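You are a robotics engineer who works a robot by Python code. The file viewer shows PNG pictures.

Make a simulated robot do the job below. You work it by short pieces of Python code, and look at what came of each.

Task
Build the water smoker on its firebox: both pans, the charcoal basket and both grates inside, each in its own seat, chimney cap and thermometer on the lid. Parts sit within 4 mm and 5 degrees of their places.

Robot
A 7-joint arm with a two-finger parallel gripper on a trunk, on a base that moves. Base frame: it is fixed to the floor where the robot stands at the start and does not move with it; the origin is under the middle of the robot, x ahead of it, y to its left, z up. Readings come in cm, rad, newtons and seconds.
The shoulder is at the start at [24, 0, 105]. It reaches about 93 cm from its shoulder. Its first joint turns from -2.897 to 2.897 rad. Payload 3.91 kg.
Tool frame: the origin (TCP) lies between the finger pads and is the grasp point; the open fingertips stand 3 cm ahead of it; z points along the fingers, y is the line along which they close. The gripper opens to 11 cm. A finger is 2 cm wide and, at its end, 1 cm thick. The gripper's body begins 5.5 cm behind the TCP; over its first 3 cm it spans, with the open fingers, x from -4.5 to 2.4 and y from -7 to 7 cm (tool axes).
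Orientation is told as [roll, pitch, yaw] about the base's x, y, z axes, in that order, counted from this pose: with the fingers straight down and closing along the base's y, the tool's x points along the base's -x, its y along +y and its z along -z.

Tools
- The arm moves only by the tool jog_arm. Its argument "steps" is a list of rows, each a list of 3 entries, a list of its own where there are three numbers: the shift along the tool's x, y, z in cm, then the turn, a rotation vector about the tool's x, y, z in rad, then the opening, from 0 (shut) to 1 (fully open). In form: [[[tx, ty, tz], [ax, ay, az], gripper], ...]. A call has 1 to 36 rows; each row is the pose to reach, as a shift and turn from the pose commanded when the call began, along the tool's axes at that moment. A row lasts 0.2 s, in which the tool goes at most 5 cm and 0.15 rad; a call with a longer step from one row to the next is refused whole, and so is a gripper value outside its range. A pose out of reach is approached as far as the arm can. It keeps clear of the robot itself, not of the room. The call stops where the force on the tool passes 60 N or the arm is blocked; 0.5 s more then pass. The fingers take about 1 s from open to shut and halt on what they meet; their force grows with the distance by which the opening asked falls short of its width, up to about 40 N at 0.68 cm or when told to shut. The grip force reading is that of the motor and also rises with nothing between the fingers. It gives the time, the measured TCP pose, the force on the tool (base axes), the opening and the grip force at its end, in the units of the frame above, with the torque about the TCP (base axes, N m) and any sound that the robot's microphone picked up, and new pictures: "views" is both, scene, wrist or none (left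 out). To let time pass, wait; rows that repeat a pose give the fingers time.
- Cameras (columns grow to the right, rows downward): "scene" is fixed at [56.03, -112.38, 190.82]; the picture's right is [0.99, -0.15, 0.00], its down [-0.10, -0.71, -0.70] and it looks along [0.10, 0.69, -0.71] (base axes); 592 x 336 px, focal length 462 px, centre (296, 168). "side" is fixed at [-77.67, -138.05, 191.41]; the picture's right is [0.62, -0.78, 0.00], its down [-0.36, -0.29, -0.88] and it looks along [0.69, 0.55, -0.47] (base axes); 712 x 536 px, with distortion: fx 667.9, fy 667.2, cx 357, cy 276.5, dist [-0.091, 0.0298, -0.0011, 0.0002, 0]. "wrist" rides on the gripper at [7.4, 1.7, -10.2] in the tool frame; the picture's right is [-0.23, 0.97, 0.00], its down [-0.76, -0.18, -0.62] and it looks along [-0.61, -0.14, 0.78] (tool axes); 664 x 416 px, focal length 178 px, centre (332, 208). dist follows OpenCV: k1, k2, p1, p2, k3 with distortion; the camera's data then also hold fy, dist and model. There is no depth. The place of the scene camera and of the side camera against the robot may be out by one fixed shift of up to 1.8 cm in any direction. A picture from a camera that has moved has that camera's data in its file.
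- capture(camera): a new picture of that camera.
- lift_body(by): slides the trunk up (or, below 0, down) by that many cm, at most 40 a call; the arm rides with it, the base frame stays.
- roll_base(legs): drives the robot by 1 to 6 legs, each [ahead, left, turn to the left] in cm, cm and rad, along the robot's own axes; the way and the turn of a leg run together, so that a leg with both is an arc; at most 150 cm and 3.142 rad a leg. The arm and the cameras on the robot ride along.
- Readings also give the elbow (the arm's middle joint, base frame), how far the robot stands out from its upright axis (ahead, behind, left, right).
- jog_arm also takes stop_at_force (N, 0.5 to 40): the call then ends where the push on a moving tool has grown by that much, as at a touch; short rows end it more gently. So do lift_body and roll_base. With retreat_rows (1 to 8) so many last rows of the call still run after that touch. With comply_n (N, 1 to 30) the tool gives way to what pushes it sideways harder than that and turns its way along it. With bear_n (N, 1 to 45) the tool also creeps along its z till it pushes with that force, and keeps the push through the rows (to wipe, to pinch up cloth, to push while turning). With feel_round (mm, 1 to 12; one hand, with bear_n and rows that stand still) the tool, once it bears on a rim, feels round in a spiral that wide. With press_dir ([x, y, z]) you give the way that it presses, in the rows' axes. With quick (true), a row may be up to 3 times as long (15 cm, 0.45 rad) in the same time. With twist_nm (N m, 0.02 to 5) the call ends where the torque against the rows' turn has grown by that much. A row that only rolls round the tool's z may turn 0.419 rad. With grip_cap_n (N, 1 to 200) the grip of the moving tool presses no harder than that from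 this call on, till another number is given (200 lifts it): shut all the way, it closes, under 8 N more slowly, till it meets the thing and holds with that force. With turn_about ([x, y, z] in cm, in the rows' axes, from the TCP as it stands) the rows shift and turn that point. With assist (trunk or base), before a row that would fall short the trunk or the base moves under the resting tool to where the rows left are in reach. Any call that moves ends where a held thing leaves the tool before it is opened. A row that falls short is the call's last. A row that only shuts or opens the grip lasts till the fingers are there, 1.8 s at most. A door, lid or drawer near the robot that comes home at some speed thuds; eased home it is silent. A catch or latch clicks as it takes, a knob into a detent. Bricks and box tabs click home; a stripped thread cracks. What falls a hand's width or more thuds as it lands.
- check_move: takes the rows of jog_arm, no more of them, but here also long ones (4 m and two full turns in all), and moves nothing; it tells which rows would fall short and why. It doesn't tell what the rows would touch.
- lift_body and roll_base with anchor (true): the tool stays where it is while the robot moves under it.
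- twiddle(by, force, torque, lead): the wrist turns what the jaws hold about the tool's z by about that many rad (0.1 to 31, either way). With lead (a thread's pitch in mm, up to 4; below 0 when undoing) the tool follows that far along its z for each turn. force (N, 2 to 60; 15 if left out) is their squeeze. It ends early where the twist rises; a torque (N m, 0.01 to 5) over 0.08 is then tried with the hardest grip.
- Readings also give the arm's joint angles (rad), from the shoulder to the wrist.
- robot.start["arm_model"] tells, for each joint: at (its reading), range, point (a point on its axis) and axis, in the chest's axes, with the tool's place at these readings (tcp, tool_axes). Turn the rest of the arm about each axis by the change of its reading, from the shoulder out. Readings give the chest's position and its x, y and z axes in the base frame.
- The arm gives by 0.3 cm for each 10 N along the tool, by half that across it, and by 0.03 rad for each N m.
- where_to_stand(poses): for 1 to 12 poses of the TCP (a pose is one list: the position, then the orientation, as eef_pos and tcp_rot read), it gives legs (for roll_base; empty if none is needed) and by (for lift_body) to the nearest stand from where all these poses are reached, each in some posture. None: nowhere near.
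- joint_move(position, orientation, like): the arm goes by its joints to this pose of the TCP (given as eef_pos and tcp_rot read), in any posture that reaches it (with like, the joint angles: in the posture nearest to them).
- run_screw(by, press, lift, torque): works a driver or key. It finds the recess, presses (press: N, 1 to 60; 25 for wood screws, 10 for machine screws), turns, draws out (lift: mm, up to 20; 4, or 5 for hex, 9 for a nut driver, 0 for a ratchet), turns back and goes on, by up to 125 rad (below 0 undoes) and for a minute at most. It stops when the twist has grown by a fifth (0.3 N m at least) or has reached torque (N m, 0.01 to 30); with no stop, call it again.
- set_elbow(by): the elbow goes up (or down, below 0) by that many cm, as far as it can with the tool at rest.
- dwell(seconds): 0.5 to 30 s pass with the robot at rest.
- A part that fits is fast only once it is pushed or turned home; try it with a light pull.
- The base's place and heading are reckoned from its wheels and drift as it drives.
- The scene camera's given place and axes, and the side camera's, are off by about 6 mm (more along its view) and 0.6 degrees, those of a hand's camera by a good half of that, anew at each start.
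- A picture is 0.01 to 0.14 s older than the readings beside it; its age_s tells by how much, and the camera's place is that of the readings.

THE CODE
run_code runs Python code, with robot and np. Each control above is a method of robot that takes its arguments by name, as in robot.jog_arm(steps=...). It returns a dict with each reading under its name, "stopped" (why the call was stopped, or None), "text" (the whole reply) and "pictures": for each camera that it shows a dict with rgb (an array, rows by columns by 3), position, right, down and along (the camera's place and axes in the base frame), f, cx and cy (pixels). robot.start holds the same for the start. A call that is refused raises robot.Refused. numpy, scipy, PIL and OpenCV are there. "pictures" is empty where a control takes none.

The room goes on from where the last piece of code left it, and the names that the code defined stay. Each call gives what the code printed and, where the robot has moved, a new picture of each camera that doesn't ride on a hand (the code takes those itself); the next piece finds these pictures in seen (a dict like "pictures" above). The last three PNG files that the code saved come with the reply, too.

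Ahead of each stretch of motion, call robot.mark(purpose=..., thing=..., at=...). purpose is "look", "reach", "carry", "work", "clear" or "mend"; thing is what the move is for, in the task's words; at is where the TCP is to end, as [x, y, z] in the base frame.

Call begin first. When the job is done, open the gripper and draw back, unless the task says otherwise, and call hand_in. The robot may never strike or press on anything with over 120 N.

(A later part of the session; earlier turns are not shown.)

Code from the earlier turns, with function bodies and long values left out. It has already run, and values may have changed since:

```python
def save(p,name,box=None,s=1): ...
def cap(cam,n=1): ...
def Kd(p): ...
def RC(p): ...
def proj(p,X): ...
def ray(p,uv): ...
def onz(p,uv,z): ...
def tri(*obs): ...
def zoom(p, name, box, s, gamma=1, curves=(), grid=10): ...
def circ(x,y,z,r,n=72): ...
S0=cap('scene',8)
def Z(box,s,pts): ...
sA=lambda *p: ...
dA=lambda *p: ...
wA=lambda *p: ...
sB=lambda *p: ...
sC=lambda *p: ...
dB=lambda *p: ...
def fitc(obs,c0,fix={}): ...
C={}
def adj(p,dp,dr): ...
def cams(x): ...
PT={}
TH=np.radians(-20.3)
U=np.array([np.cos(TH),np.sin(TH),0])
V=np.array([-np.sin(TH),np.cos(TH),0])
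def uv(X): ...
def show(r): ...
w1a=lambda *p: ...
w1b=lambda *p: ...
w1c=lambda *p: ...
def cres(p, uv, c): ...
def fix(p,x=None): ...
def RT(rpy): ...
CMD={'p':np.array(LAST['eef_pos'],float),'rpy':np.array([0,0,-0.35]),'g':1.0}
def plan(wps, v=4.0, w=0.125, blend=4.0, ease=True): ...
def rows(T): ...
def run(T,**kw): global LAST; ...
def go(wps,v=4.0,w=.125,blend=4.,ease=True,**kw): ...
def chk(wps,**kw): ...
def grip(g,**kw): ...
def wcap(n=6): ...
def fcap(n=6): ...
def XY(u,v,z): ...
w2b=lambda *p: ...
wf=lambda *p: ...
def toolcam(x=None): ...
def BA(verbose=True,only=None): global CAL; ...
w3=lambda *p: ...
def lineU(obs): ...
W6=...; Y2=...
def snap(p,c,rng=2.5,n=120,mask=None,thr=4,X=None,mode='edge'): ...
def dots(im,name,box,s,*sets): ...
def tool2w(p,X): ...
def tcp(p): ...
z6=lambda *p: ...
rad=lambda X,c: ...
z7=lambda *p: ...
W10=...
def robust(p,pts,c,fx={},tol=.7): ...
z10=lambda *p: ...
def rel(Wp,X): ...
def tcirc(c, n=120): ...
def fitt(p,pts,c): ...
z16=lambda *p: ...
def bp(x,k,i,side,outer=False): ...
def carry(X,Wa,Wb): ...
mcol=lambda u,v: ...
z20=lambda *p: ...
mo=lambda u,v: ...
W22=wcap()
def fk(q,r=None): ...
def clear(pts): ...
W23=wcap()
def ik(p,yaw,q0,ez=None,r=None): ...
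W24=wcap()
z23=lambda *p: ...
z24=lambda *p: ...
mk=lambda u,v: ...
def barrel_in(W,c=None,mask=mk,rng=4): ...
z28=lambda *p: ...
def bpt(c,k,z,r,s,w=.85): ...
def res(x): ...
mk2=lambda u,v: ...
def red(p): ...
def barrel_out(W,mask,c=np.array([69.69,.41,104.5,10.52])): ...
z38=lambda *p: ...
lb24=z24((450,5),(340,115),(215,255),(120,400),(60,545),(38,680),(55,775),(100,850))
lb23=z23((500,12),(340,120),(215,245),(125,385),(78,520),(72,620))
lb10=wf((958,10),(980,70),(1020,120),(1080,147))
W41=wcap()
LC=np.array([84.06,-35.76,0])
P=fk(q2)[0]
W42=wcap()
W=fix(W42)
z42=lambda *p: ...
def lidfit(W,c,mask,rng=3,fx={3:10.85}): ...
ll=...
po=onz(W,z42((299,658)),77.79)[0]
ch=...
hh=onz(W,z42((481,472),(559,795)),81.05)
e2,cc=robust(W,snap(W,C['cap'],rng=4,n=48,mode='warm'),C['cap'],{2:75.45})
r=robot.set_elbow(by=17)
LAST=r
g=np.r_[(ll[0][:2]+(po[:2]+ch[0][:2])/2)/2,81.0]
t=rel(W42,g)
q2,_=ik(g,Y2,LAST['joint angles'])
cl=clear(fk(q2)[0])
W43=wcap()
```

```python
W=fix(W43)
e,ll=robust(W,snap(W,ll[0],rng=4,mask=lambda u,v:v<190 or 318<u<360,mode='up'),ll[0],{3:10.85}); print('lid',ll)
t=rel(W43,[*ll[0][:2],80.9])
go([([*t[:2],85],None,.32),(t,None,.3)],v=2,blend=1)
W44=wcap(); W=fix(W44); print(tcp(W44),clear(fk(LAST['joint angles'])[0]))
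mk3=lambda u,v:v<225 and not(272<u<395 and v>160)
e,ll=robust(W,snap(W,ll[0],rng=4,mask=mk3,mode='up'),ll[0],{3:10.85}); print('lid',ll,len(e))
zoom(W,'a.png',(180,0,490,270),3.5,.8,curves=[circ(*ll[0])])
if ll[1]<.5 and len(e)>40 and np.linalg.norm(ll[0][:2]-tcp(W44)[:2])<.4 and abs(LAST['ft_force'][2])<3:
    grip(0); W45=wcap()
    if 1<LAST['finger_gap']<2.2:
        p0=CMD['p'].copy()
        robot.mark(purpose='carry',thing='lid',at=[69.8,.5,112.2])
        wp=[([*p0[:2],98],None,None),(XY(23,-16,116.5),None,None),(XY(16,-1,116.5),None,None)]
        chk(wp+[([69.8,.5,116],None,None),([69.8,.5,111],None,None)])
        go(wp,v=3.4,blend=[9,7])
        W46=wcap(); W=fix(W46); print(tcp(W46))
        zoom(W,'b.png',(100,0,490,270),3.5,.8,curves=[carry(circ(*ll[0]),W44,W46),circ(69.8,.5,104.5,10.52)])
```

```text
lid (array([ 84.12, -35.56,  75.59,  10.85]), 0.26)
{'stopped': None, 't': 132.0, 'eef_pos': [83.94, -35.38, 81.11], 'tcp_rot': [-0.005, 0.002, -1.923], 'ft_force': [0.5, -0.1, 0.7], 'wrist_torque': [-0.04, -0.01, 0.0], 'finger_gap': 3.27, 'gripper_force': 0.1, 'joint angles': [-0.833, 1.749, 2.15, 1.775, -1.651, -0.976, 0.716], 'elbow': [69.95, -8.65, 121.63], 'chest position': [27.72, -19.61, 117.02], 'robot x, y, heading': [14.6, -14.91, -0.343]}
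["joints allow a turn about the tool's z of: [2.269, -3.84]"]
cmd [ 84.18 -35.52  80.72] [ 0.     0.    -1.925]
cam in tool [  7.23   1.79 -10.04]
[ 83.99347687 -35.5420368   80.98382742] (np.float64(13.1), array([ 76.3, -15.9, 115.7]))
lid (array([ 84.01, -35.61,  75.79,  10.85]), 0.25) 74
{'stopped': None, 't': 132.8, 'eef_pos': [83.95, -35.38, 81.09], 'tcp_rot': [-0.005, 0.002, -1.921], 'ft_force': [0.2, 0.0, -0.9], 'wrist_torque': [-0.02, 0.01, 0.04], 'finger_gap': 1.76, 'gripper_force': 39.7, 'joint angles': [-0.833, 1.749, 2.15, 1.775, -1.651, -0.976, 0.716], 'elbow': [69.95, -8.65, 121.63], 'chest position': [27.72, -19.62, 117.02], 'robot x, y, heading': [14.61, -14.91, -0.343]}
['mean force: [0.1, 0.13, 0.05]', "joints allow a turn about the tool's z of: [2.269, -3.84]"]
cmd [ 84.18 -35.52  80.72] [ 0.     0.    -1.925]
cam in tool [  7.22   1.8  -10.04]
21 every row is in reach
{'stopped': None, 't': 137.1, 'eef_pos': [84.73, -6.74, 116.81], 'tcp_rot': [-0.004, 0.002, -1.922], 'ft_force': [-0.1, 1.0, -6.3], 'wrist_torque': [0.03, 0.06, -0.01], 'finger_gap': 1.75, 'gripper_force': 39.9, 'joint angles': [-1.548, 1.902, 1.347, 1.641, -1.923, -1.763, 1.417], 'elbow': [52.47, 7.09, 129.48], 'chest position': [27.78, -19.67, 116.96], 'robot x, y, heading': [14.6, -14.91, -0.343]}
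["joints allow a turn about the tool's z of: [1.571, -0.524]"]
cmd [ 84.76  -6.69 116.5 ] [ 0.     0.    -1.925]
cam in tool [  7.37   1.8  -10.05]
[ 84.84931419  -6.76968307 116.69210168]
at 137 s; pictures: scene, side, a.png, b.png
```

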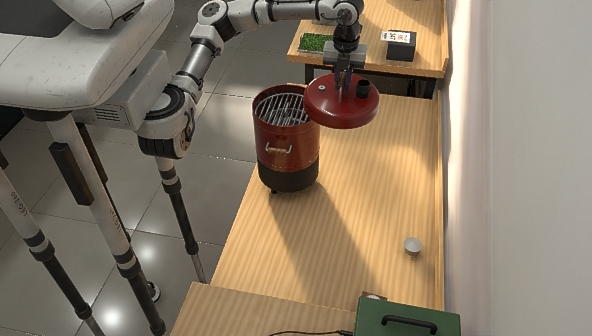

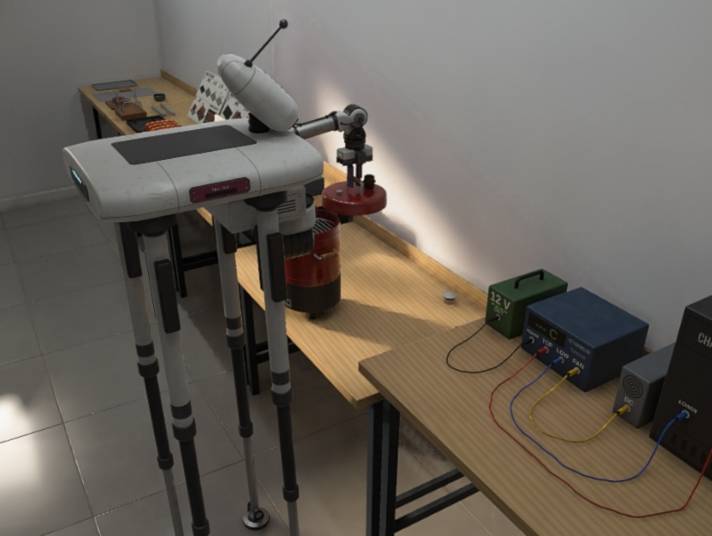

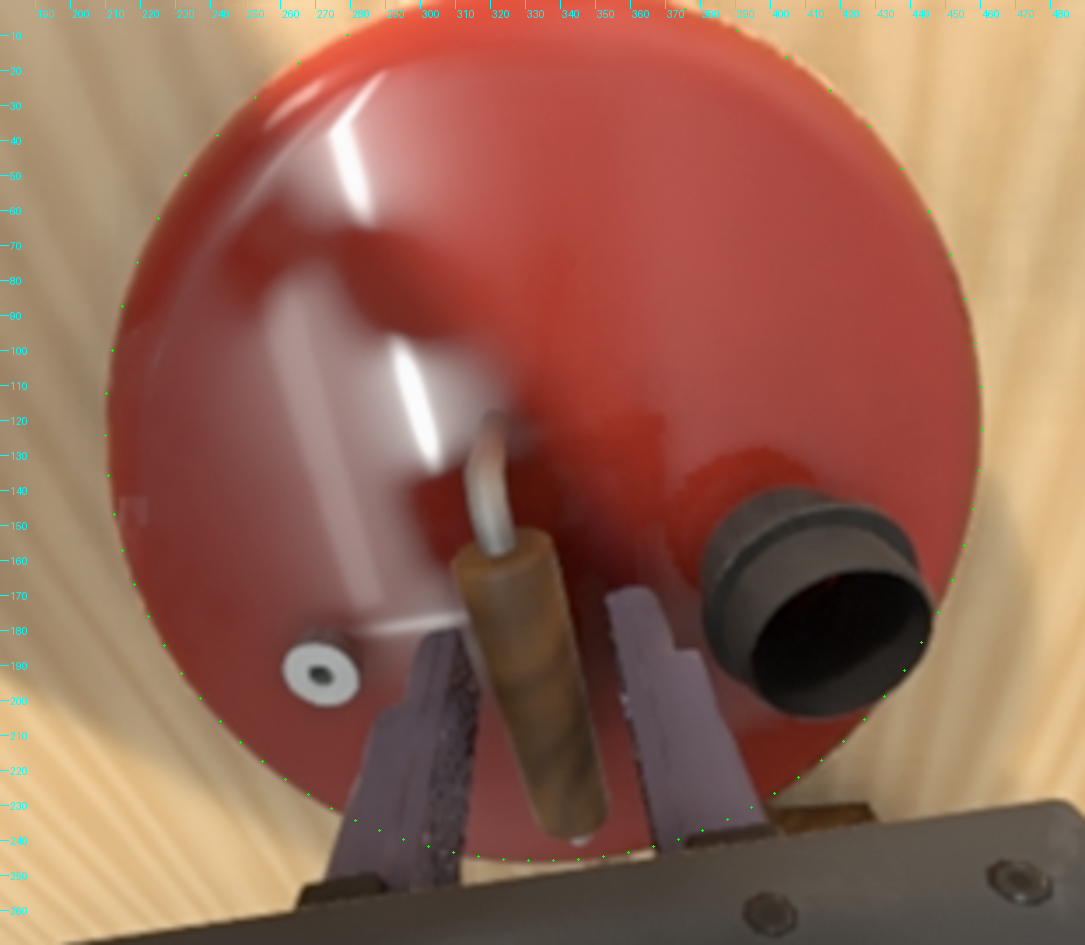

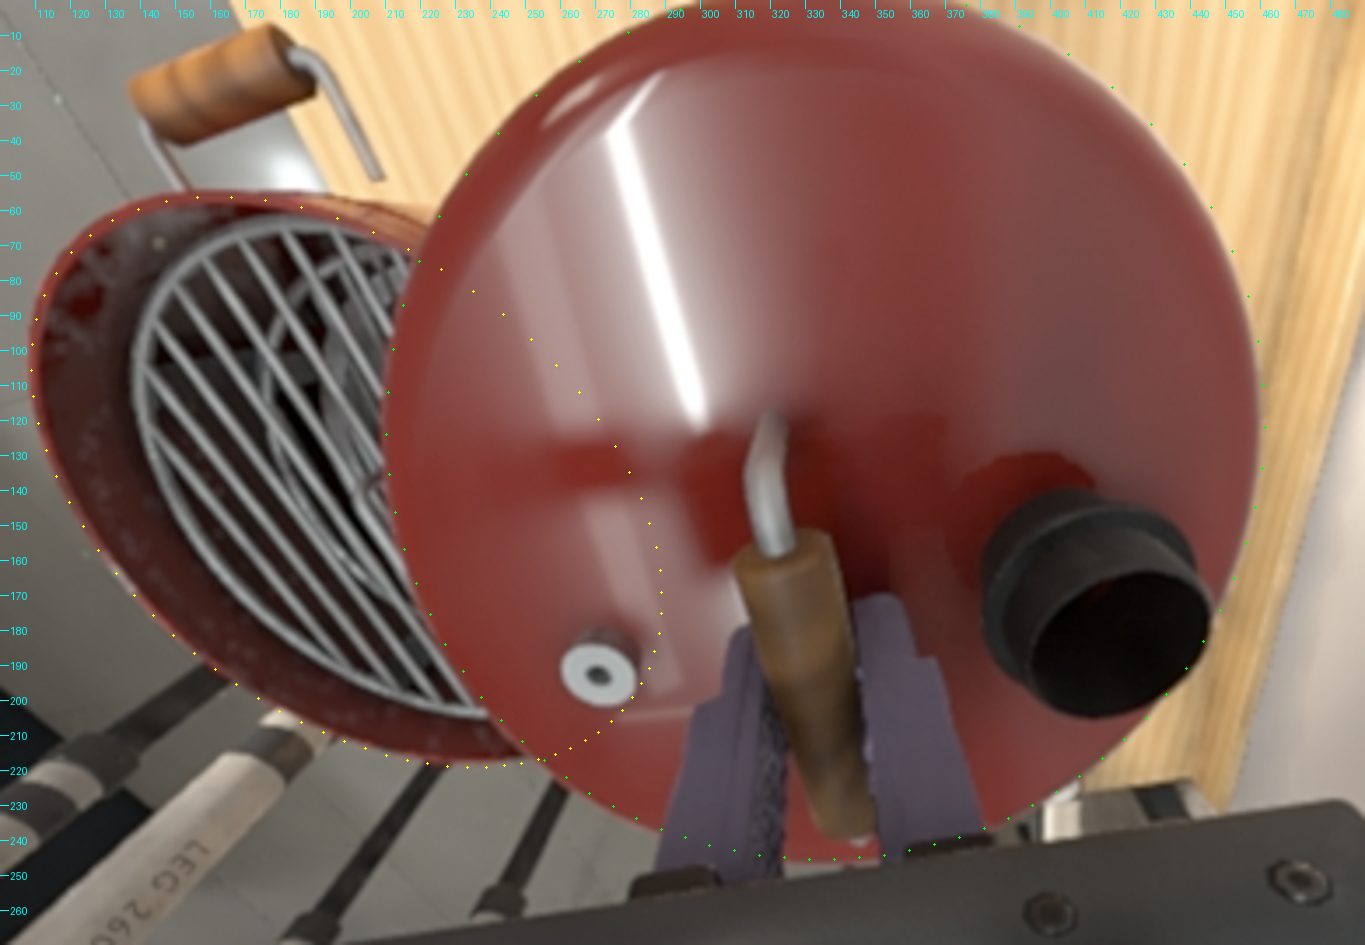

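```python
obs=[]
for w,m in((W42,lambda u,v:v<163 or 312<u<354),(W43,lambda u,v:v<190 or 318<u<360),(W44,mk3)):
    q=fix(w); c=np.array([84.1,-35.4,76.3,10.5]); ee,f_=robust(q,snap(q,c,rng=4,mask=m,mode='up'),c,{3:10.5}); print(f_,(f_[0][:3]-tcp(w))@RT(w['rot'])); obs.append((q,ee))
print('joint',fitc(obs,c))
z44=lambda *p:Z((180,0),3.5,p); z43=lambda *p:Z((200,0),4,p); z46=lambda *p:Z((100,0),3.5,p)
X,e=tri((fix(W42),z42((299,658))[0]),(fix(W43),z43((345,655))[0]),(fix(W44),z44((321,674))[0])); print('port',X,e)
po=onz(fix(W44),z44((321,674)),77.79)[0]
chp=z44((751,655),(775,608),(830,575),(880,572),(920,595),(930,630),(905,678),(860,708),(810,715),(768,693))
ch=fitc([(fix(W44),chp)],[89.6,-37.5,80.75,1.62],fix={2:80.75}); print(po,ch,(po[:2]+ch[0][:2])/2,np.linalg.norm(po[:2]-ch[0][:2])/2)
W=fix(W46); c=np.r_[carry(f_[0][:3],W44,W46)[0],10.5]
el,l46=robust(W,snap(red(W),c,rng=3,mask=lambda u,v:mk3(u,v) and not(u<255 and v>58) and not(u>420 and v>165),mode='down'),c,{3:10.5}); print('lid now',l46,fitt(W,el,l46[0]),c,(l46[0][:3]-tcp(W46))@RT(W46['rot']))
el,l46b=robust(W,snap(W,c,rng=3,mask=lambda u,v:mk3(u,v) and not(u<300 and v>58) and not(u>420 and v>165),mode='up'),c,{3:10.5,2:c[2]}); print('lid now',l46b)
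c=np.array([69.8,.6,104.5,10.52])
for rg in (3,1.5):
    eb,b46=robust(W,snap(red(W),c,rng=rg,n=240,mask=lambda u,v:u<165 or(v>190 and u<243),mode='down'),c,{2:104.5,3:10.52}); c=b46[0]
print('barrel',b46,fitc([(W,eb)],c,fix={3:10.52}),fitc([(W,eb)],c,fix={2:104.5}))
eg,g46=robust(W,snap(W,[69.8,.45,101.35,10.04],rng=2.5,n=240,mask=lambda u,v:u<185 or(v>190 and u<236),mode='down'),[69.8,.45,101.35,10.04],{2:101.35,3:10.04}); print('g2',g46,fitc([(W,eg)],g46[0],fix={3:10.04}))
print('handle end',tri((fix(W22),Z((80,0),3.5,[(557,188)])[0]),(W,z46((378,180))[0])),onz(fix(W22),Z((80,0),3.5,[(557,188)]),97.7),onz(W,z46((378,180)),97.7))
box=(100,0,490,270); dots(zoom(W,'a.png',box,3.5,.7),'a.png',box,3.5,el,eb,eg)
```

```text
(array([ 84.16, -35.47,  76.27,  10.5 ]), 0.16) [ 4.77236823e-01 -1.83216720e-02  1.88115178e+01]
(array([ 84.25, -35.34,  76.29,  10.5 ]), 0.26) [ 0.14370501  0.20376186 10.88860412]
(array([ 84.14, -35.39,  76.28,  10.5 ]), 0.23) [0.18384161 0.10860096 4.70372031]
joint (array([ 84.16, -35.41,  76.25,  10.52]), 0.64)
port [ 78.65698537 -33.51876192  77.7201448 ] [array([-0.3, -0.4]), array([0.1, 0.6]), array([ 0.4, -0.2])]
[ 78.66130673 -33.48841437  77.79      ] (array([ 89.56, -37.5 ,  80.75,   1.63]), 0.64) [ 84.11065336 -35.49420719] 5.8067704942143665
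lid now (array([ 84.86,  -6.59, 111.96,  10.5 ]), 0.29) (array([ 8.49120e+01, -6.54100e+00,  1.11922e+02, -1.70000e-02,
        1.10000e-02]), 0.15) [ 85.00010217  -6.61911835 111.98836169  10.5       ] [ 0.16292677 -0.0328524   4.73260627]
lid now (array([ 84.89,  -6.57, 111.99,  10.5 ]), 0.21)
barrel (array([ 69.9 ,   0.59, 104.5 ,  10.52]), 0.23) (array([ 69.77,   0.67, 104.35,  10.52]), 0.21) (array([ 69.89,   0.67, 104.5 ,  10.45]), 0.21)
g2 (array([ 69.82,   0.51, 101.35,  10.04]), 0.2) (array([ 69.67,   0.56, 101.21,  10.04]), 0.16)
handle end (array([76.62638333,  9.24850955, 97.71405062]), [array([-0.5, -2.1]), array([0.5, 1.7])]) [[76.53354493  9.12310167 97.7       ]] [[76.70850104  9.38252316 97.7       ]]
at 137 s; pictures: a.png
```

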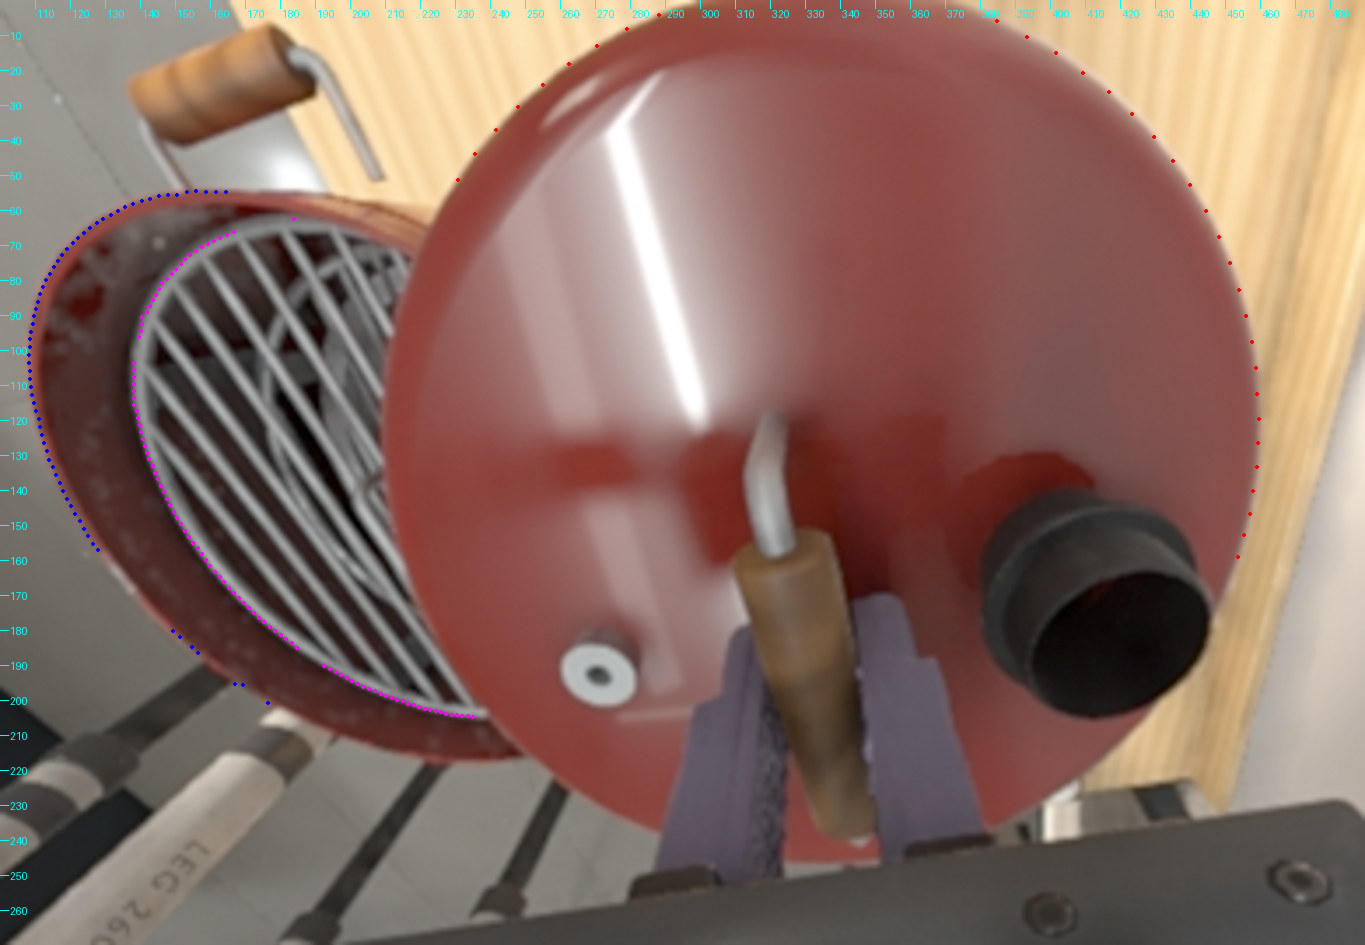

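```python
d=np.array([-15.03,7.24]); xy=CMD['p'][:2]+d; dz=CMD['p'][2]-116.72
e0=(np.array(LAST['eef_pos'])+tcp(W46))/2; f0=fk(LAST['joint angles'])[0][7]; r0=LAST
go([([*xy,116+dz],None,None),([*xy,113.9+dz],None,None)],v=3,blend=1.5)
W47=wcap(); e1=(np.array(LAST['eef_pos'])+tcp(W47))/2; print(e1-e0,fk(LAST['joint angles'],r0)[0][7]-f0,d)
print(carry(l46b[0][:3],W46,W47))
S47,D47=fcap(8); zoom(S47,'a.png',(240,55,335,150),11,.7); zoom(D47,'b.png',(300,180,360,260),10,.7); zoom(W47,'c.png',(100,0,560,270),3,.8)
```

```text
{'stopped': None, 't': 139.5, 'eef_pos': [69.62, 0.42, 114.04], 'tcp_rot': [-0.004, 0.002, -1.922], 'ft_force': [0.6, -0.3, -5.6], 'wrist_torque': [0.01, 0.06, 0.02], 'finger_gap': 1.75, 'gripper_force': 40.1, 'joint angles': [-2.032, 1.798, 1.222, 2.04, -1.936, -1.773, 1.496], 'elbow': [36.4, 12.25, 126.25], 'chest position': [27.76, -19.66, 116.96], 'robot x, y, heading': [14.6, -14.91, -0.343]}
["joints allow a turn about the tool's z of: [1.571, -0.349]"]
cmd [ 69.73   0.55 113.68] [ 0.     0.    -1.925]
cam in tool [  7.17   1.76 -10.18]
[-15.165   7.07   -2.705] [-15.20496423   7.23856147  -2.79985496] [-15.03   7.24]
[[ 69.67   0.41 109.35]]
at 140 s; pictures: scene, side, a.png, b.png, c.png
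```

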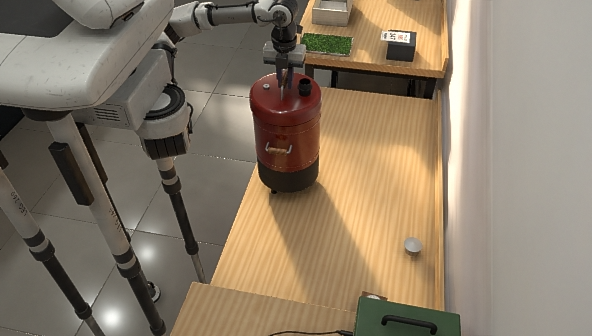

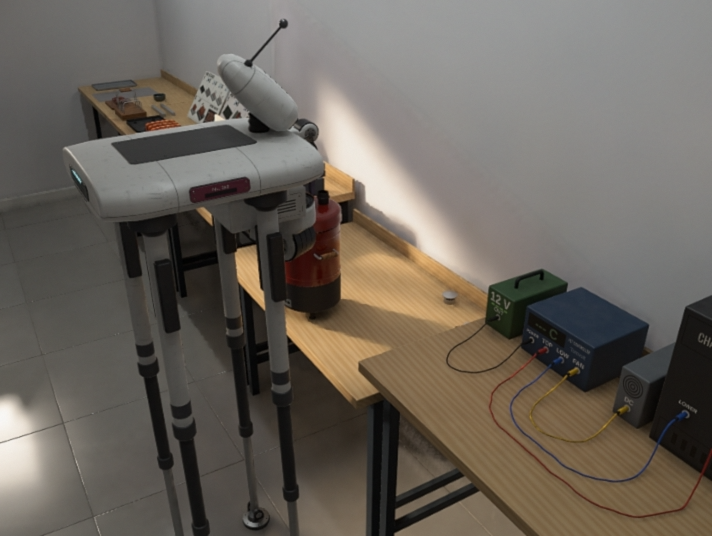

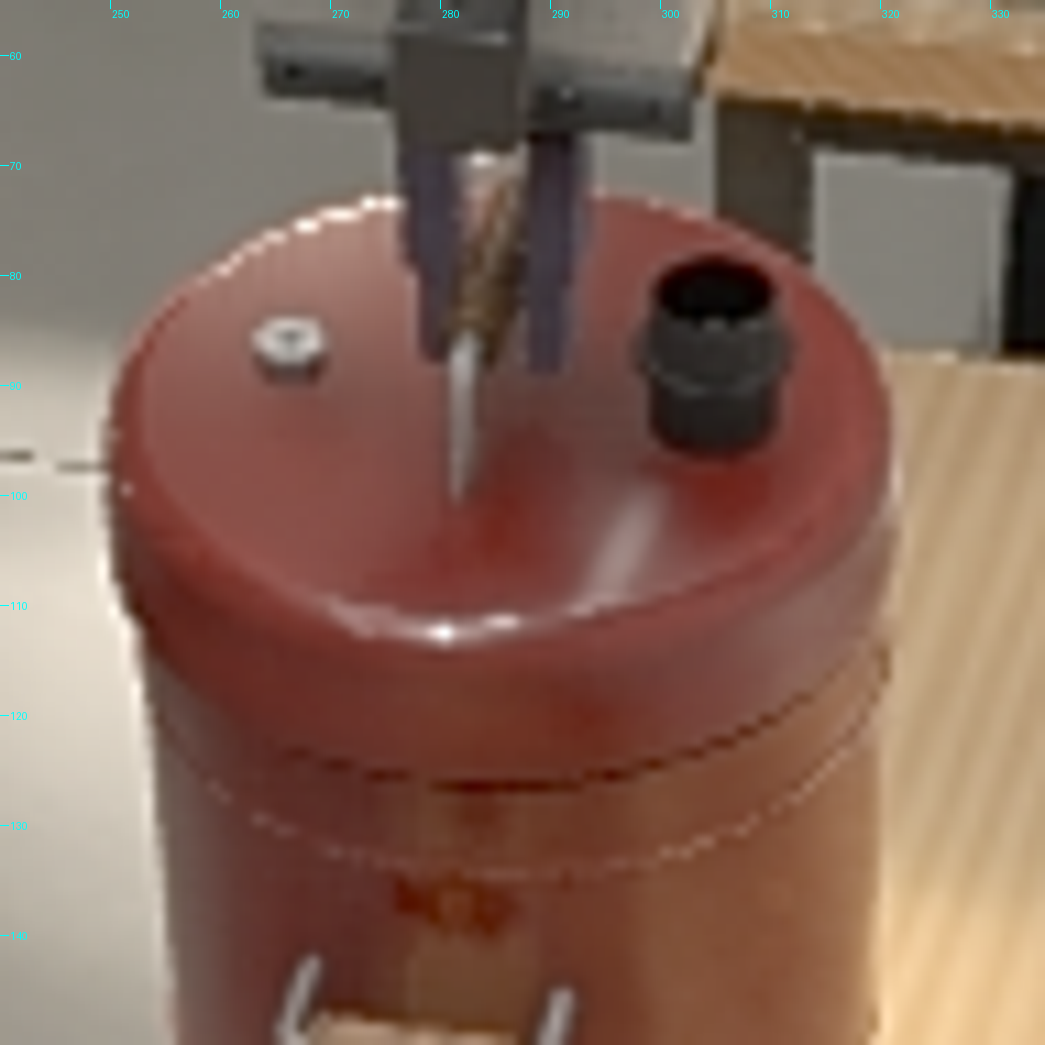

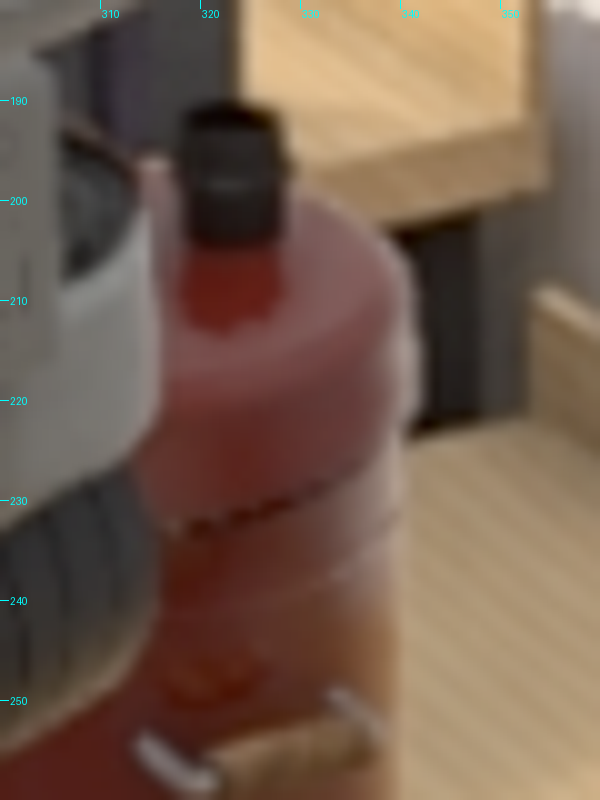

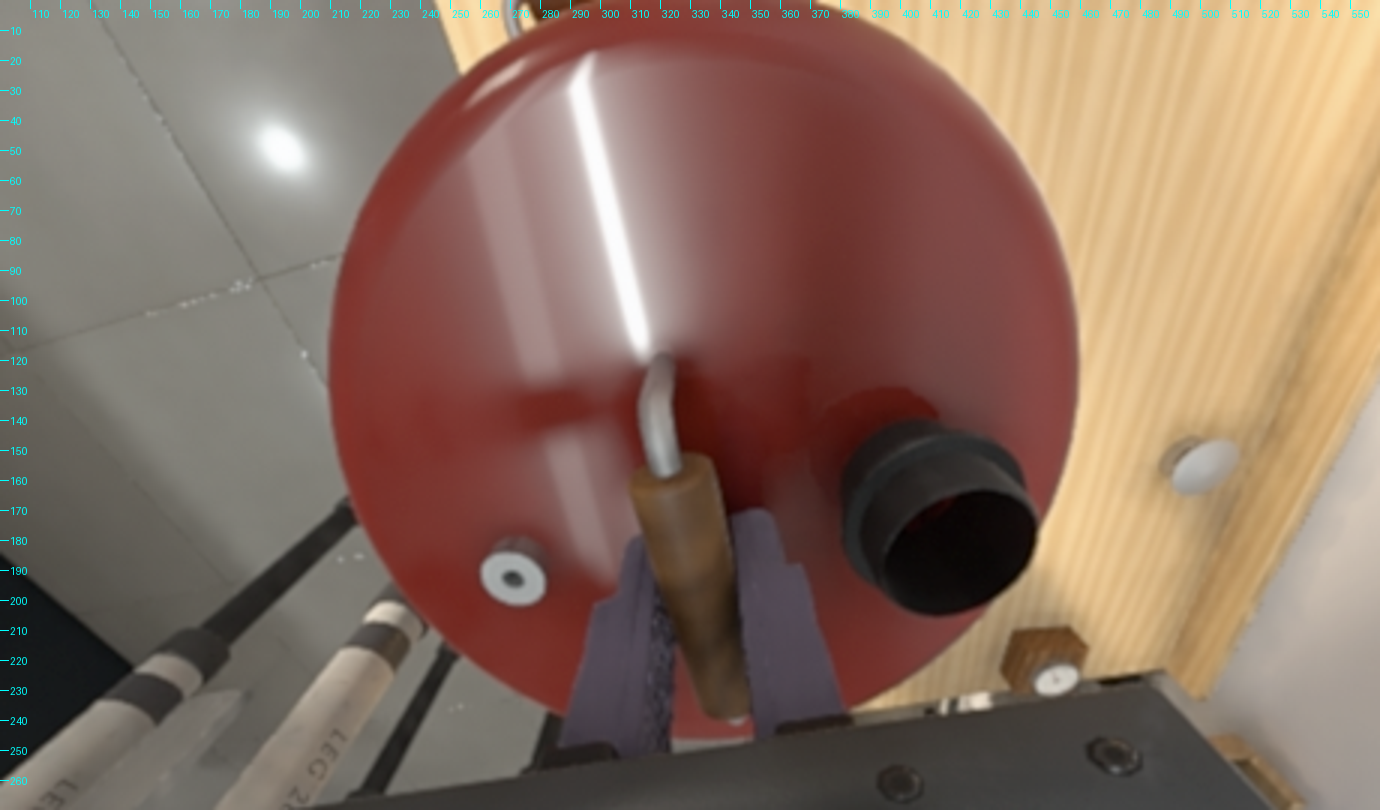

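```python
xy=CMD['p'][:2]+[.22,.15]; z=CMD['p'][2]
go([([*xy,z-.4],None,None),([*xy,z-3.6],None,None)],v=.33,blend=.15,stop_at_force=8)
W48=wcap(); print(tcp(W48))
S48,D48=fcap(8); zoom(S48,'a.png',(240,55,335,150),11,.7); zoom(D48,'b.png',(300,180,360,260),10,.7); zoom(W48,'c.png',(100,0,560,270),3,.8)
```

```text
RESYNC
{'stopped': "stopped in row 11: the force on the tool changed by as much as was asked; the commanded pose now lies on the row's line, as far along as the tool got", 't': 142.2, 'eef_pos': [69.9, 0.63, 112.14], 'tcp_rot': [-0.004, 0.002, -1.922], 'ft_force': [-0.6, 0.2, -5.5], 'wrist_torque': [0.05, 0.07, 0.02], 'finger_gap': 1.75, 'gripper_force': 40.1, 'joint angles': [-2.028, 1.775, 1.26, 2.053, -1.899, -1.747, 1.496], 'elbow': [36.1, 12.21, 125.19], 'chest position': [27.75, -19.66, 116.94], 'robot x, y, heading': [14.6, -14.91, -0.343]}
["joints allow a turn about the tool's z of: [1.571, -0.349]", "stopped in row 11: the force on the tool changed by as much as was asked; the commanded pose now lies on the row's line, as far along as the tool got"]
cmd [ 69.9    0.63 112.14] [ 0.     0.    -1.925]
cam in tool [  7.18   1.75 -10.07]
[ 69.89931419   0.44031693 112.04210168]
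at 142 s; pictures: scene, side, a.png, b.png, c.png
```

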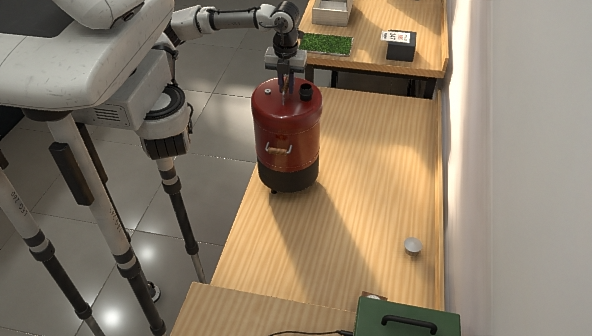

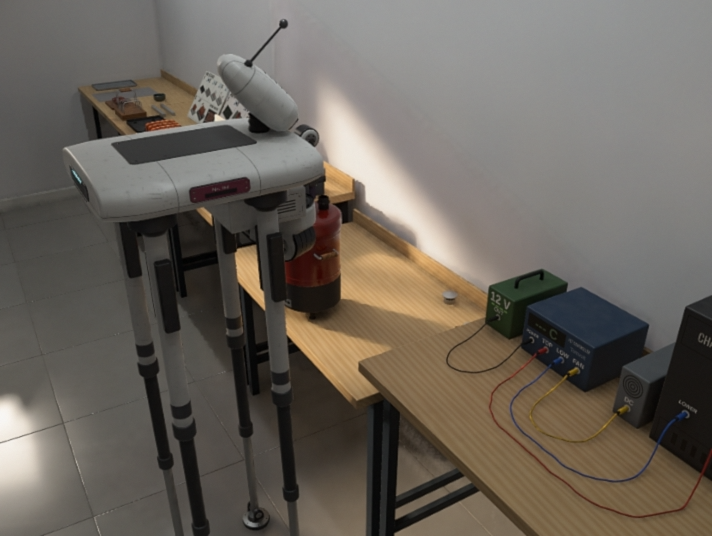

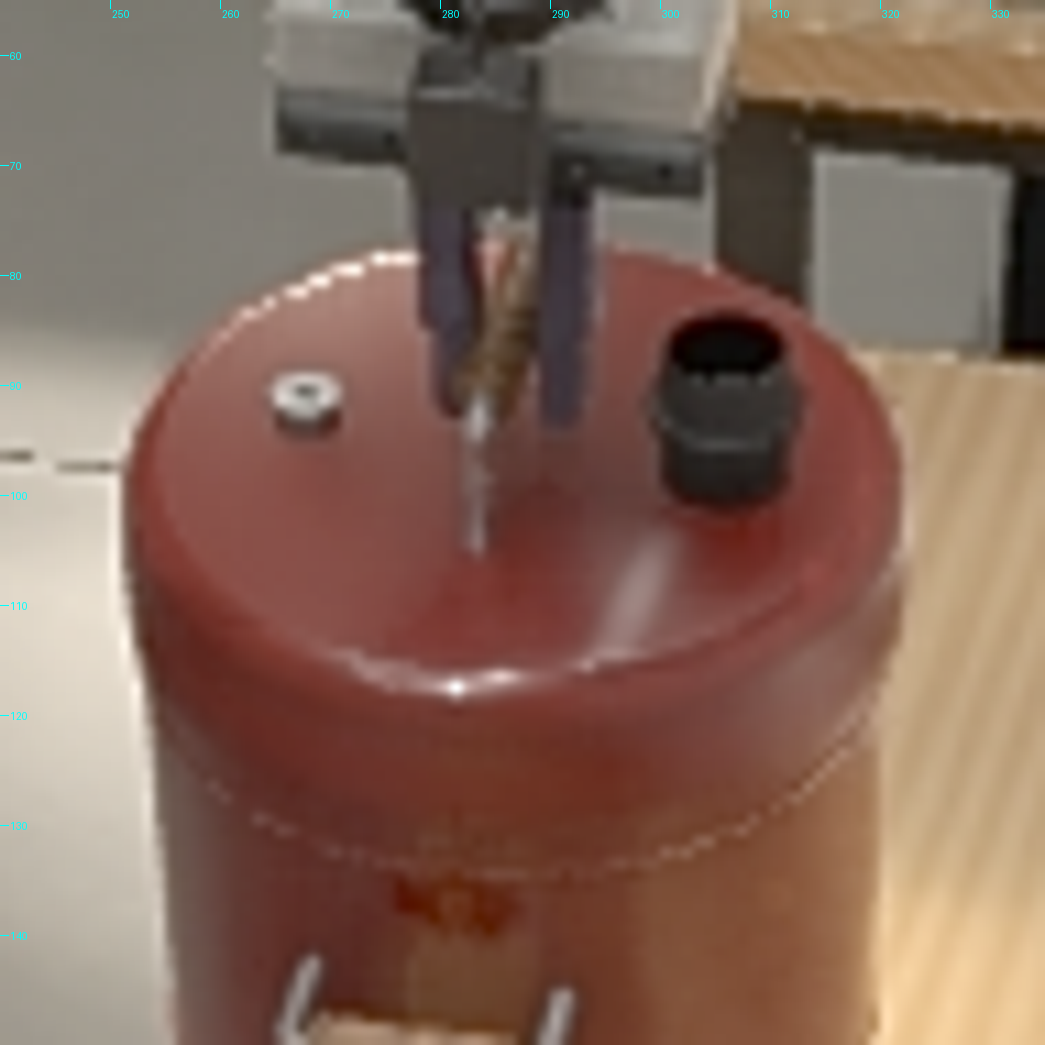

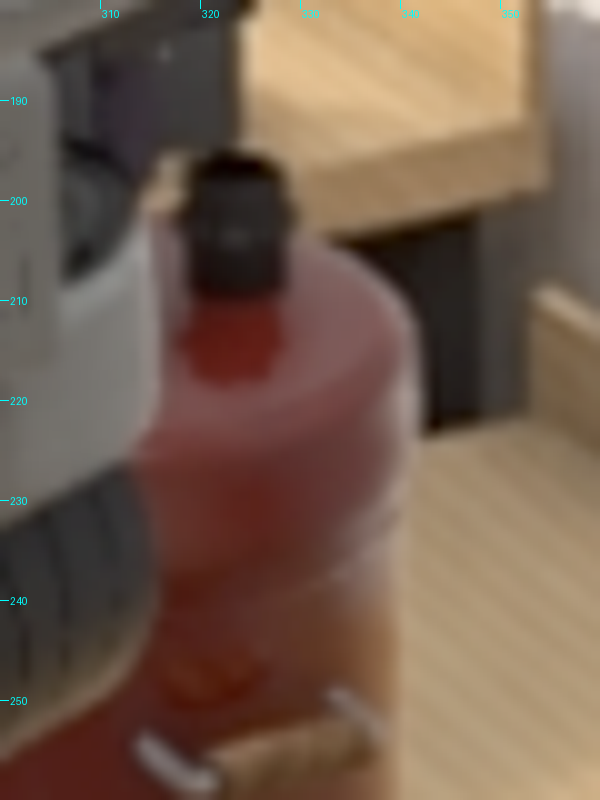

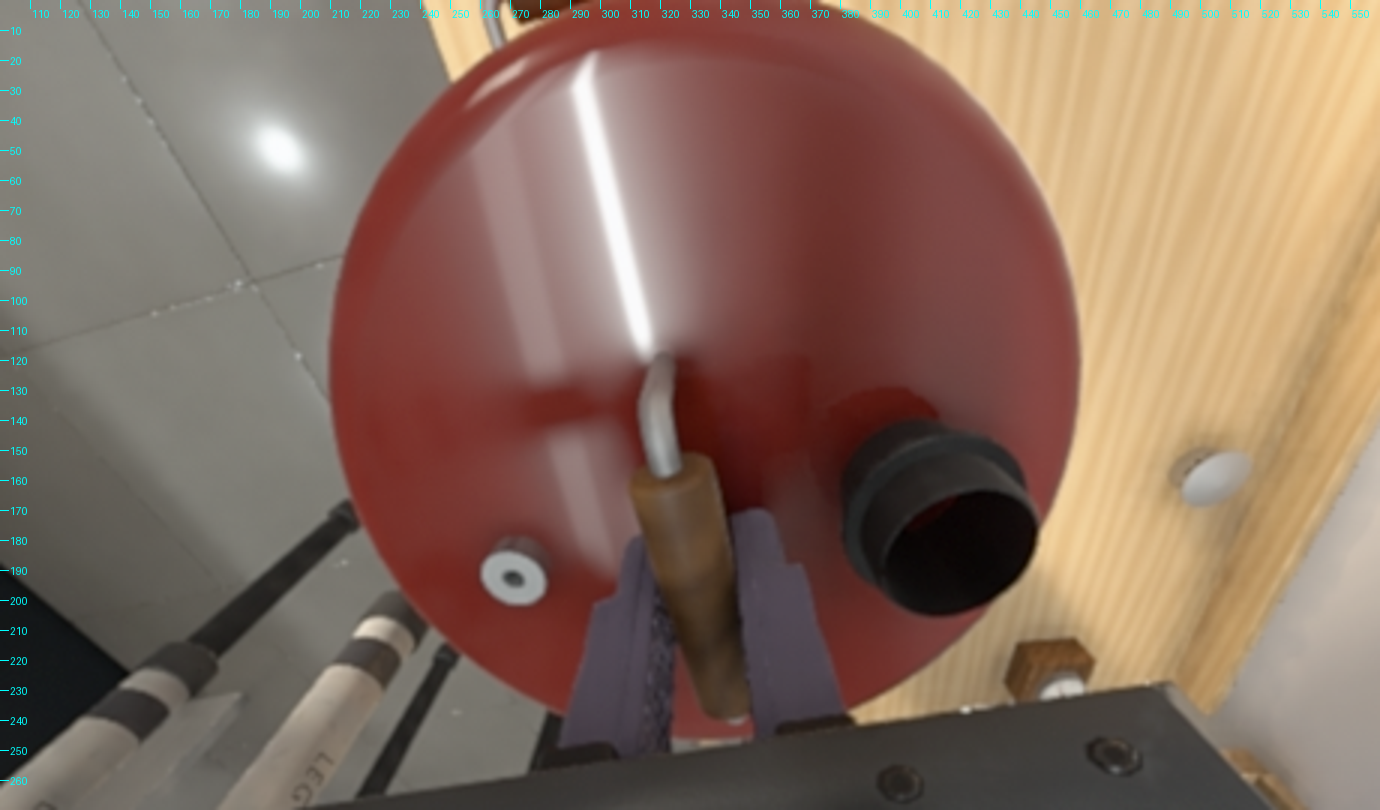

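```python
robot.mark(purpose='clear',thing='lid',at=[69.9,.6,119.])
run(np.array([np.r_[CMD['p']-[0,0,.2],CMD['rpy'],0],np.r_[CMD['p']-[0,0,.2],CMD['rpy'],.3]]))
W49=wcap()
go([([*CMD['p'][:2],119],None,None)],v=4)
W50=wcap(); W=fix(W50); print(tcp(W49),tcp(W50))
for w,m in((W49,mk3),(W50,lambda u,v:v<185 or 318<u<356)):
    q=fix(w); c=np.array([69.9,.65,107.3,10.5]); ee,f_=robust(q,snap(red(q),c,rng=4,mask=m,mode='down'),c,{3:10.5}); print(f_,fitt(q,ee,f_[0]))
zoom(W,'a.png',(200,0,470,260),4,.8,curves=[circ(*f_[0])])
def sm_clear(X):
    r=np.linalg.norm(X[:,:2]-[69.85,.6],axis=1); Y=uv(X)
    d1=np.hypot(np.maximum(0,r-10.9),np.maximum(0,X[:,2]-108.3)); d2=np.hypot(np.maximum(0,r-8.6),np.maximum(0,X[:,2]-113.8))
    d3=np.sqrt(np.maximum(0,np.abs(Y[:,0]+.5)-3.5)**2+(Y[:,1]+13.3)**2+(Y[:,2]-97.7)**2)-1
    return np.minimum(np.minimum(d1,d2),d3)
def simclear(T,sw=-.05):
    Sh=fk(LAST['joint angles'])[0][1]; out=[]
    for q in T:
        Wr=q[:3]+[0,0,20.5]; a=Wr-Sh; L=np.linalg.norm(a); a/=L; l=np.cross([0,0,1],a); l/=np.linalg.norm(l); up=np.cross(a,l)
        off=np.sqrt(max(0,36.17**2-L*L/4)); n=np.cos(sw)*l+np.sin(sw)*up; E=(Sh+Wr)/2+off*n
        out.append(round(float(sm_clear(np.r_[np.linspace(Sh,E,25),np.linspace(E,Wr,25)]).min()),1))
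    return out
CP=np.array([102.7,-35.65])
wp=[(XY(41,-20.5,118),-.75,.6),([*CP,100],TH,.72),([*CP,83],TH,.72)]
chk(wp+[([*CP,76],None,None)],blend=[8,5,1]); print(simclear(plan(wp,blend=[8,5])))
```

```text
{'stopped': None, 't': 143.1, 'eef_pos': [69.81, 0.73, 112.03], 'tcp_rot': [-0.004, 0.002, -1.922], 'ft_force': [-0.4, 0.6, 0.5], 'wrist_torque': [0.03, -0.01, -0.01], 'finger_gap': 3.27, 'gripper_force': 0.1, 'joint angles': [-2.028, 1.773, 1.26, 2.054, -1.897, -1.749, 1.496], 'elbow': [36.1, 12.21, 125.19], 'chest position': [27.73, -19.67, 116.96], 'robot x, y, heading': [14.6, -14.91, -0.343]}
["joints allow a turn about the tool's z of: [1.571, -0.524]"]
cmd [ 69.9    0.63 111.94] [ 0.     0.    -1.925]
cam in tool [  7.28   1.88 -10.14]
{'stopped': None, 't': 144.3, 'eef_pos': [69.87, 0.47, 119.18], 'tcp_rot': [-0.002, 0.002, -1.922], 'ft_force': [0.0, 0.7, -0.3], 'wrist_torque': [-0.03, 0.0, 0.0], 'finger_gap': 3.27, 'gripper_force': 0.0, 'joint angles': [-2.009, 1.864, 1.147, 1.95, -2.014, -1.838, 1.517], 'elbow': [37.08, 11.03, 128.6], 'chest position': [27.73, -19.61, 116.94], 'robot x, y, heading': [14.6, -14.91, -0.343]}
["joints allow a turn about the tool's z of: [1.571, -0.349]"]
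cmd [ 69.9    0.63 119.  ] [ 0.     0.    -1.925]
cam in tool [  7.38   1.82 -10.13]
[ 69.96931419   0.59031693 112.00210168] [ 70.00840542   0.44332932 119.13868068]
(array([ 70.03,   0.76, 107.23,  10.5 ]), 0.3) (array([ 7.00310e+01,  8.19000e-01,  1.07227e+02, -1.60000e-02,
        3.00000e-03]), 0.19)
(array([ 70.06,   0.71, 107.26,  10.5 ]), 0.23) (array([ 7.0096e+01,  7.4600e-01,  1.0723e+02, -1.3000e-02,  1.1000e-02]), 0.15)
24 every row is in reach
[20.7, 19.9, 18.5, 17.2, 15.9, 14.2, 12.8, 12.1, 11.8, 11.9, 12.4, 13.1, 13.3, 12.3, 10.8, 9.6, 8.6, 8.1, 7.8, 7.1, 7.1, 7.3]
at 144 s; pictures: scene, side, a.png
```

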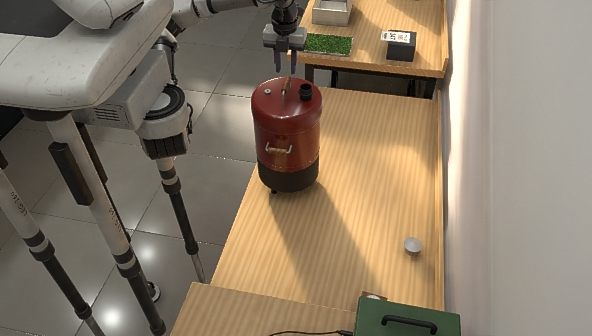

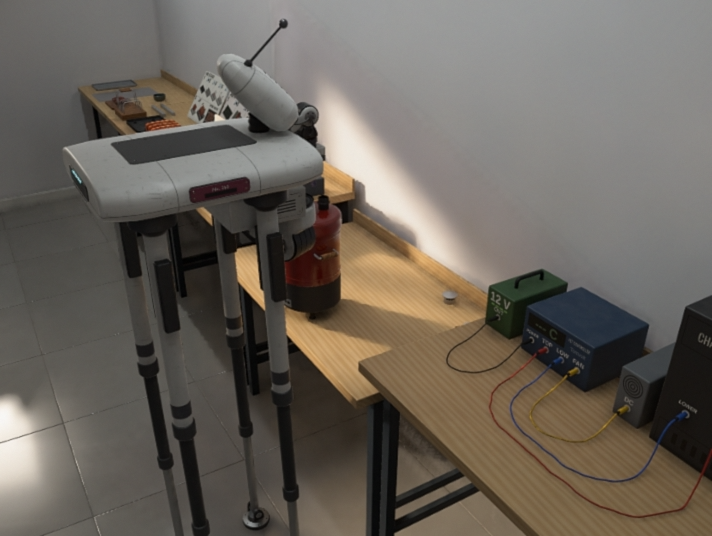

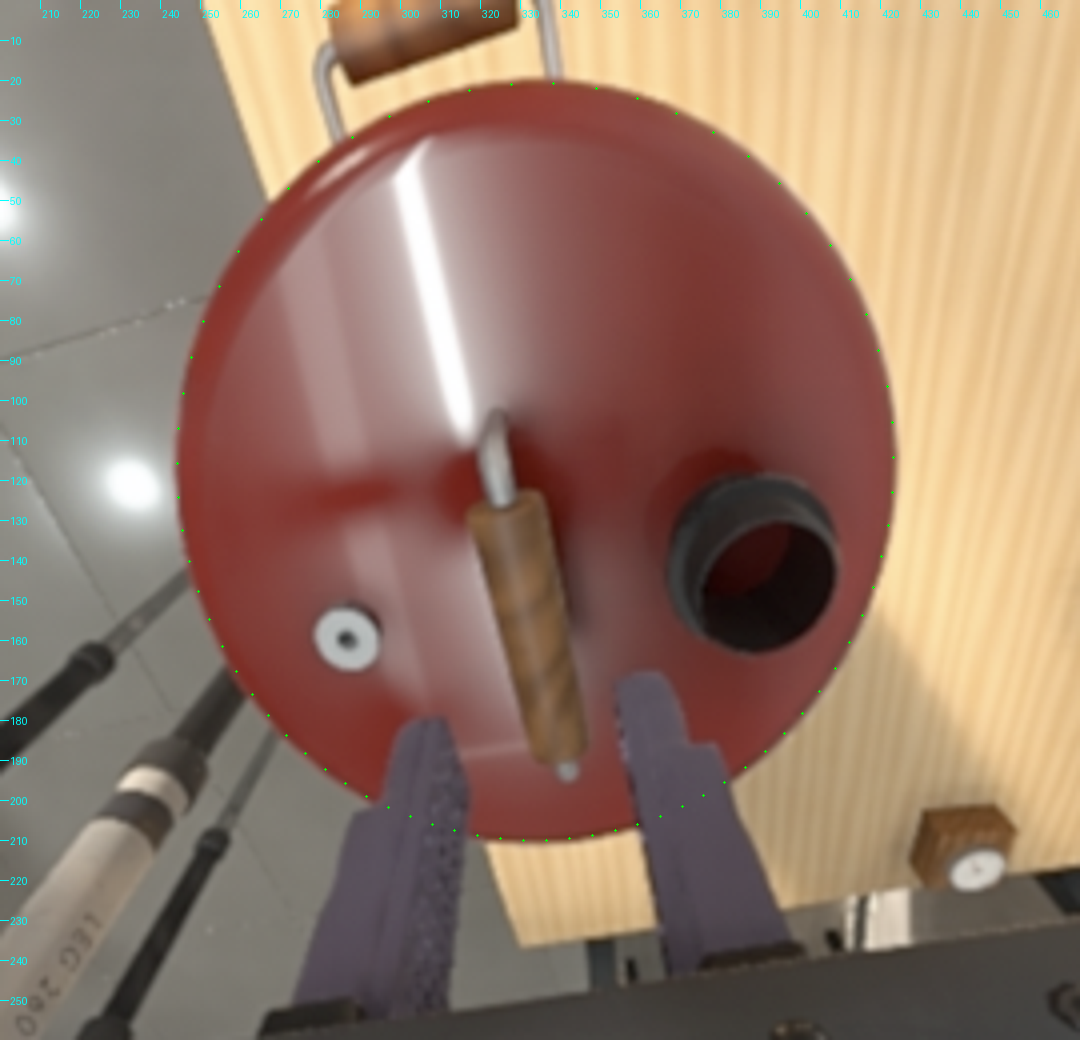

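```python
z50=lambda *p:Z((200,0),4,p)
PORT=onz(W,z50((347,639)),108.74)[0]; ch=fitc([(W,z50((700,595),(722,545),(775,520),(820,535),(837,572),(815,627),(760,654),(715,635)))],[75.4,-1.4,111.72,1.63],fix={2:111.72}); CH=ch[0]; print(PORT,ch)
def chkp(ps):
    T=np.array([np.r_[p,0,0,y,CMD['g']] for p,y in ps]); print(robot.check_move(steps=rows(T))['text'])
chkp([(CMD['p'],y) for y in np.arange(Y2,TH+.7,.2)])
chkp([([*CH[:2],119],Y2)]+[([*CH[:2],119],y) for y in np.arange(Y2,TH+.7,.2)])
chkp([(XY(30,-10,118),Y2),(XY(30,-10,105),Y2),(XY(30,-10,105),TH),(XY(25,-5,119),TH),([*CH[:2],120],TH),([*CH[:2],113],TH),([*CH[:2],120],TH),([*PORT[:2],120],TH),([*PORT[:2],111],TH)])
```

```text
[ 64.49996075   2.57935142 108.74      ] (array([ 75.51,  -1.5 , 111.72,   1.66]), 0.3)
every row is in reach
every row is in reach
would fall short: row 8, 9 (row 8: the arm would meet the robot's body; short by 4.9 cm and 0.0 rad; another posture of the arm reaches the last pose; with assist the robot looks for a place from which the rows are in reach)
at 144 s; pictures: scene, side
```

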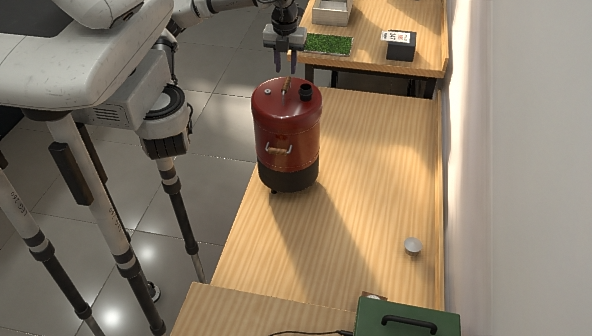

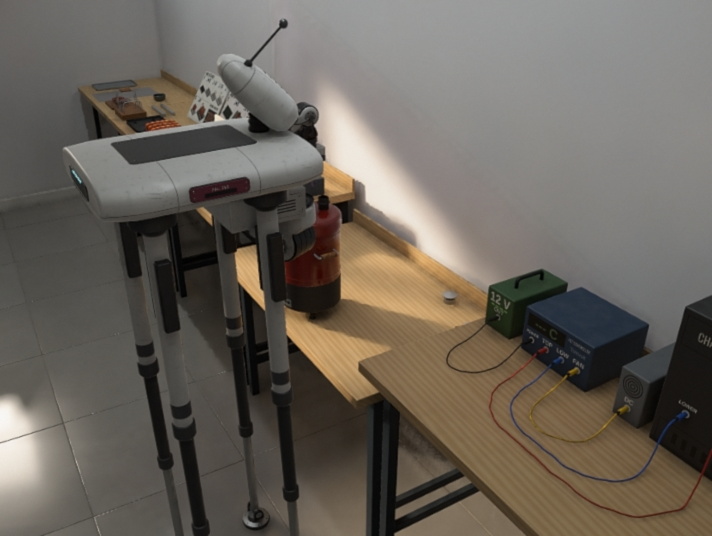

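```python
cp=np.r_[CP,0]; print(uv(cp),uv(onz(fix(W42),wf((1005,455),(1175,20)),72.5)))
wp=[(XY(43,-21,118),-.75,.6),(cp+2.4*U+[0,0,100],TH,.72),(cp+1.2*U+[0,0,83],TH,.72)]
print(simclear(plan(wp+[(cp+[0,0,76],None,None)],blend=[8,5,1])))
T=plan(wp,blend=[8,5]); c=robot.check_move(steps=rows(T))['text']; print(c)
if c.startswith('every'):
    robot.mark(purpose='reach',thing='chimney cap',at=[102.7,-35.65,76.])
    run(T)
    P=fk(LAST['joint angles'])[0]; print(uv(P[3]),sm_clear(P[2:5]))
    W51=wcap(); W=fix(W51); print(tcp(W51))
    zoom(W,'a.png',(0,0,664,330),2.2,.8,grid=50); zoom(W,'b.png',(285,95,385,195),10,.9,curves=[circ(*CP,75.45,2.72,24),circ(*CP,72.5,2.1,24)])
    zoom(W6,'c.png',(530,165,595,215),14,.9)
```

```text
[ 42.9 -21.9   0. ] [[ 49.7 -52.4  72.5]
 [ 52.7 -21.2  72.5]]
[20.7, 19.9, 18.6, 17.3, 16.0, 14.4, 13.0, 12.2, 11.8, 11.8, 12.2, 13.2, 14.5, 15.3, 14.6, 13.4, 12.6, 11.8, 11.1, 10.1, 9.3, 9.2, 9.3, 9.6, 9.8]
every row is in reach
{'stopped': None, 't': 149.3, 'eef_pos': [103.62, -35.82, 82.96], 'tcp_rot': [0.004, 0.005, -0.349], 'ft_force': [0.0, 0.4, 0.2], 'wrist_torque': [0.03, 0.0, 0.0], 'finger_gap': 7.83, 'gripper_force': 0.0, 'joint angles': [-0.543, 1.473, 1.843, 0.799, -1.689, -1.314, -0.246], 'elbow': [72.66, -19.48, 112.19], 'chest position': [27.64, -19.62, 116.87], 'robot x, y, heading': [14.61, -14.91, -0.343]}
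["joints allow a turn about the tool's z of: [3.142, -2.793]"]
cmd [103.83 -36.07  83.  ] [ 0.     0.    -0.354]
[  9.  -16.8 112.4] [21.33858949  9.8996166  16.25746243]
cam in tool [  7.31   1.8  -10.07]
[103.70782701 -35.7198628   82.85668874]
at 149 s; pictures: scene, side, a.png, b.png, c.png
```

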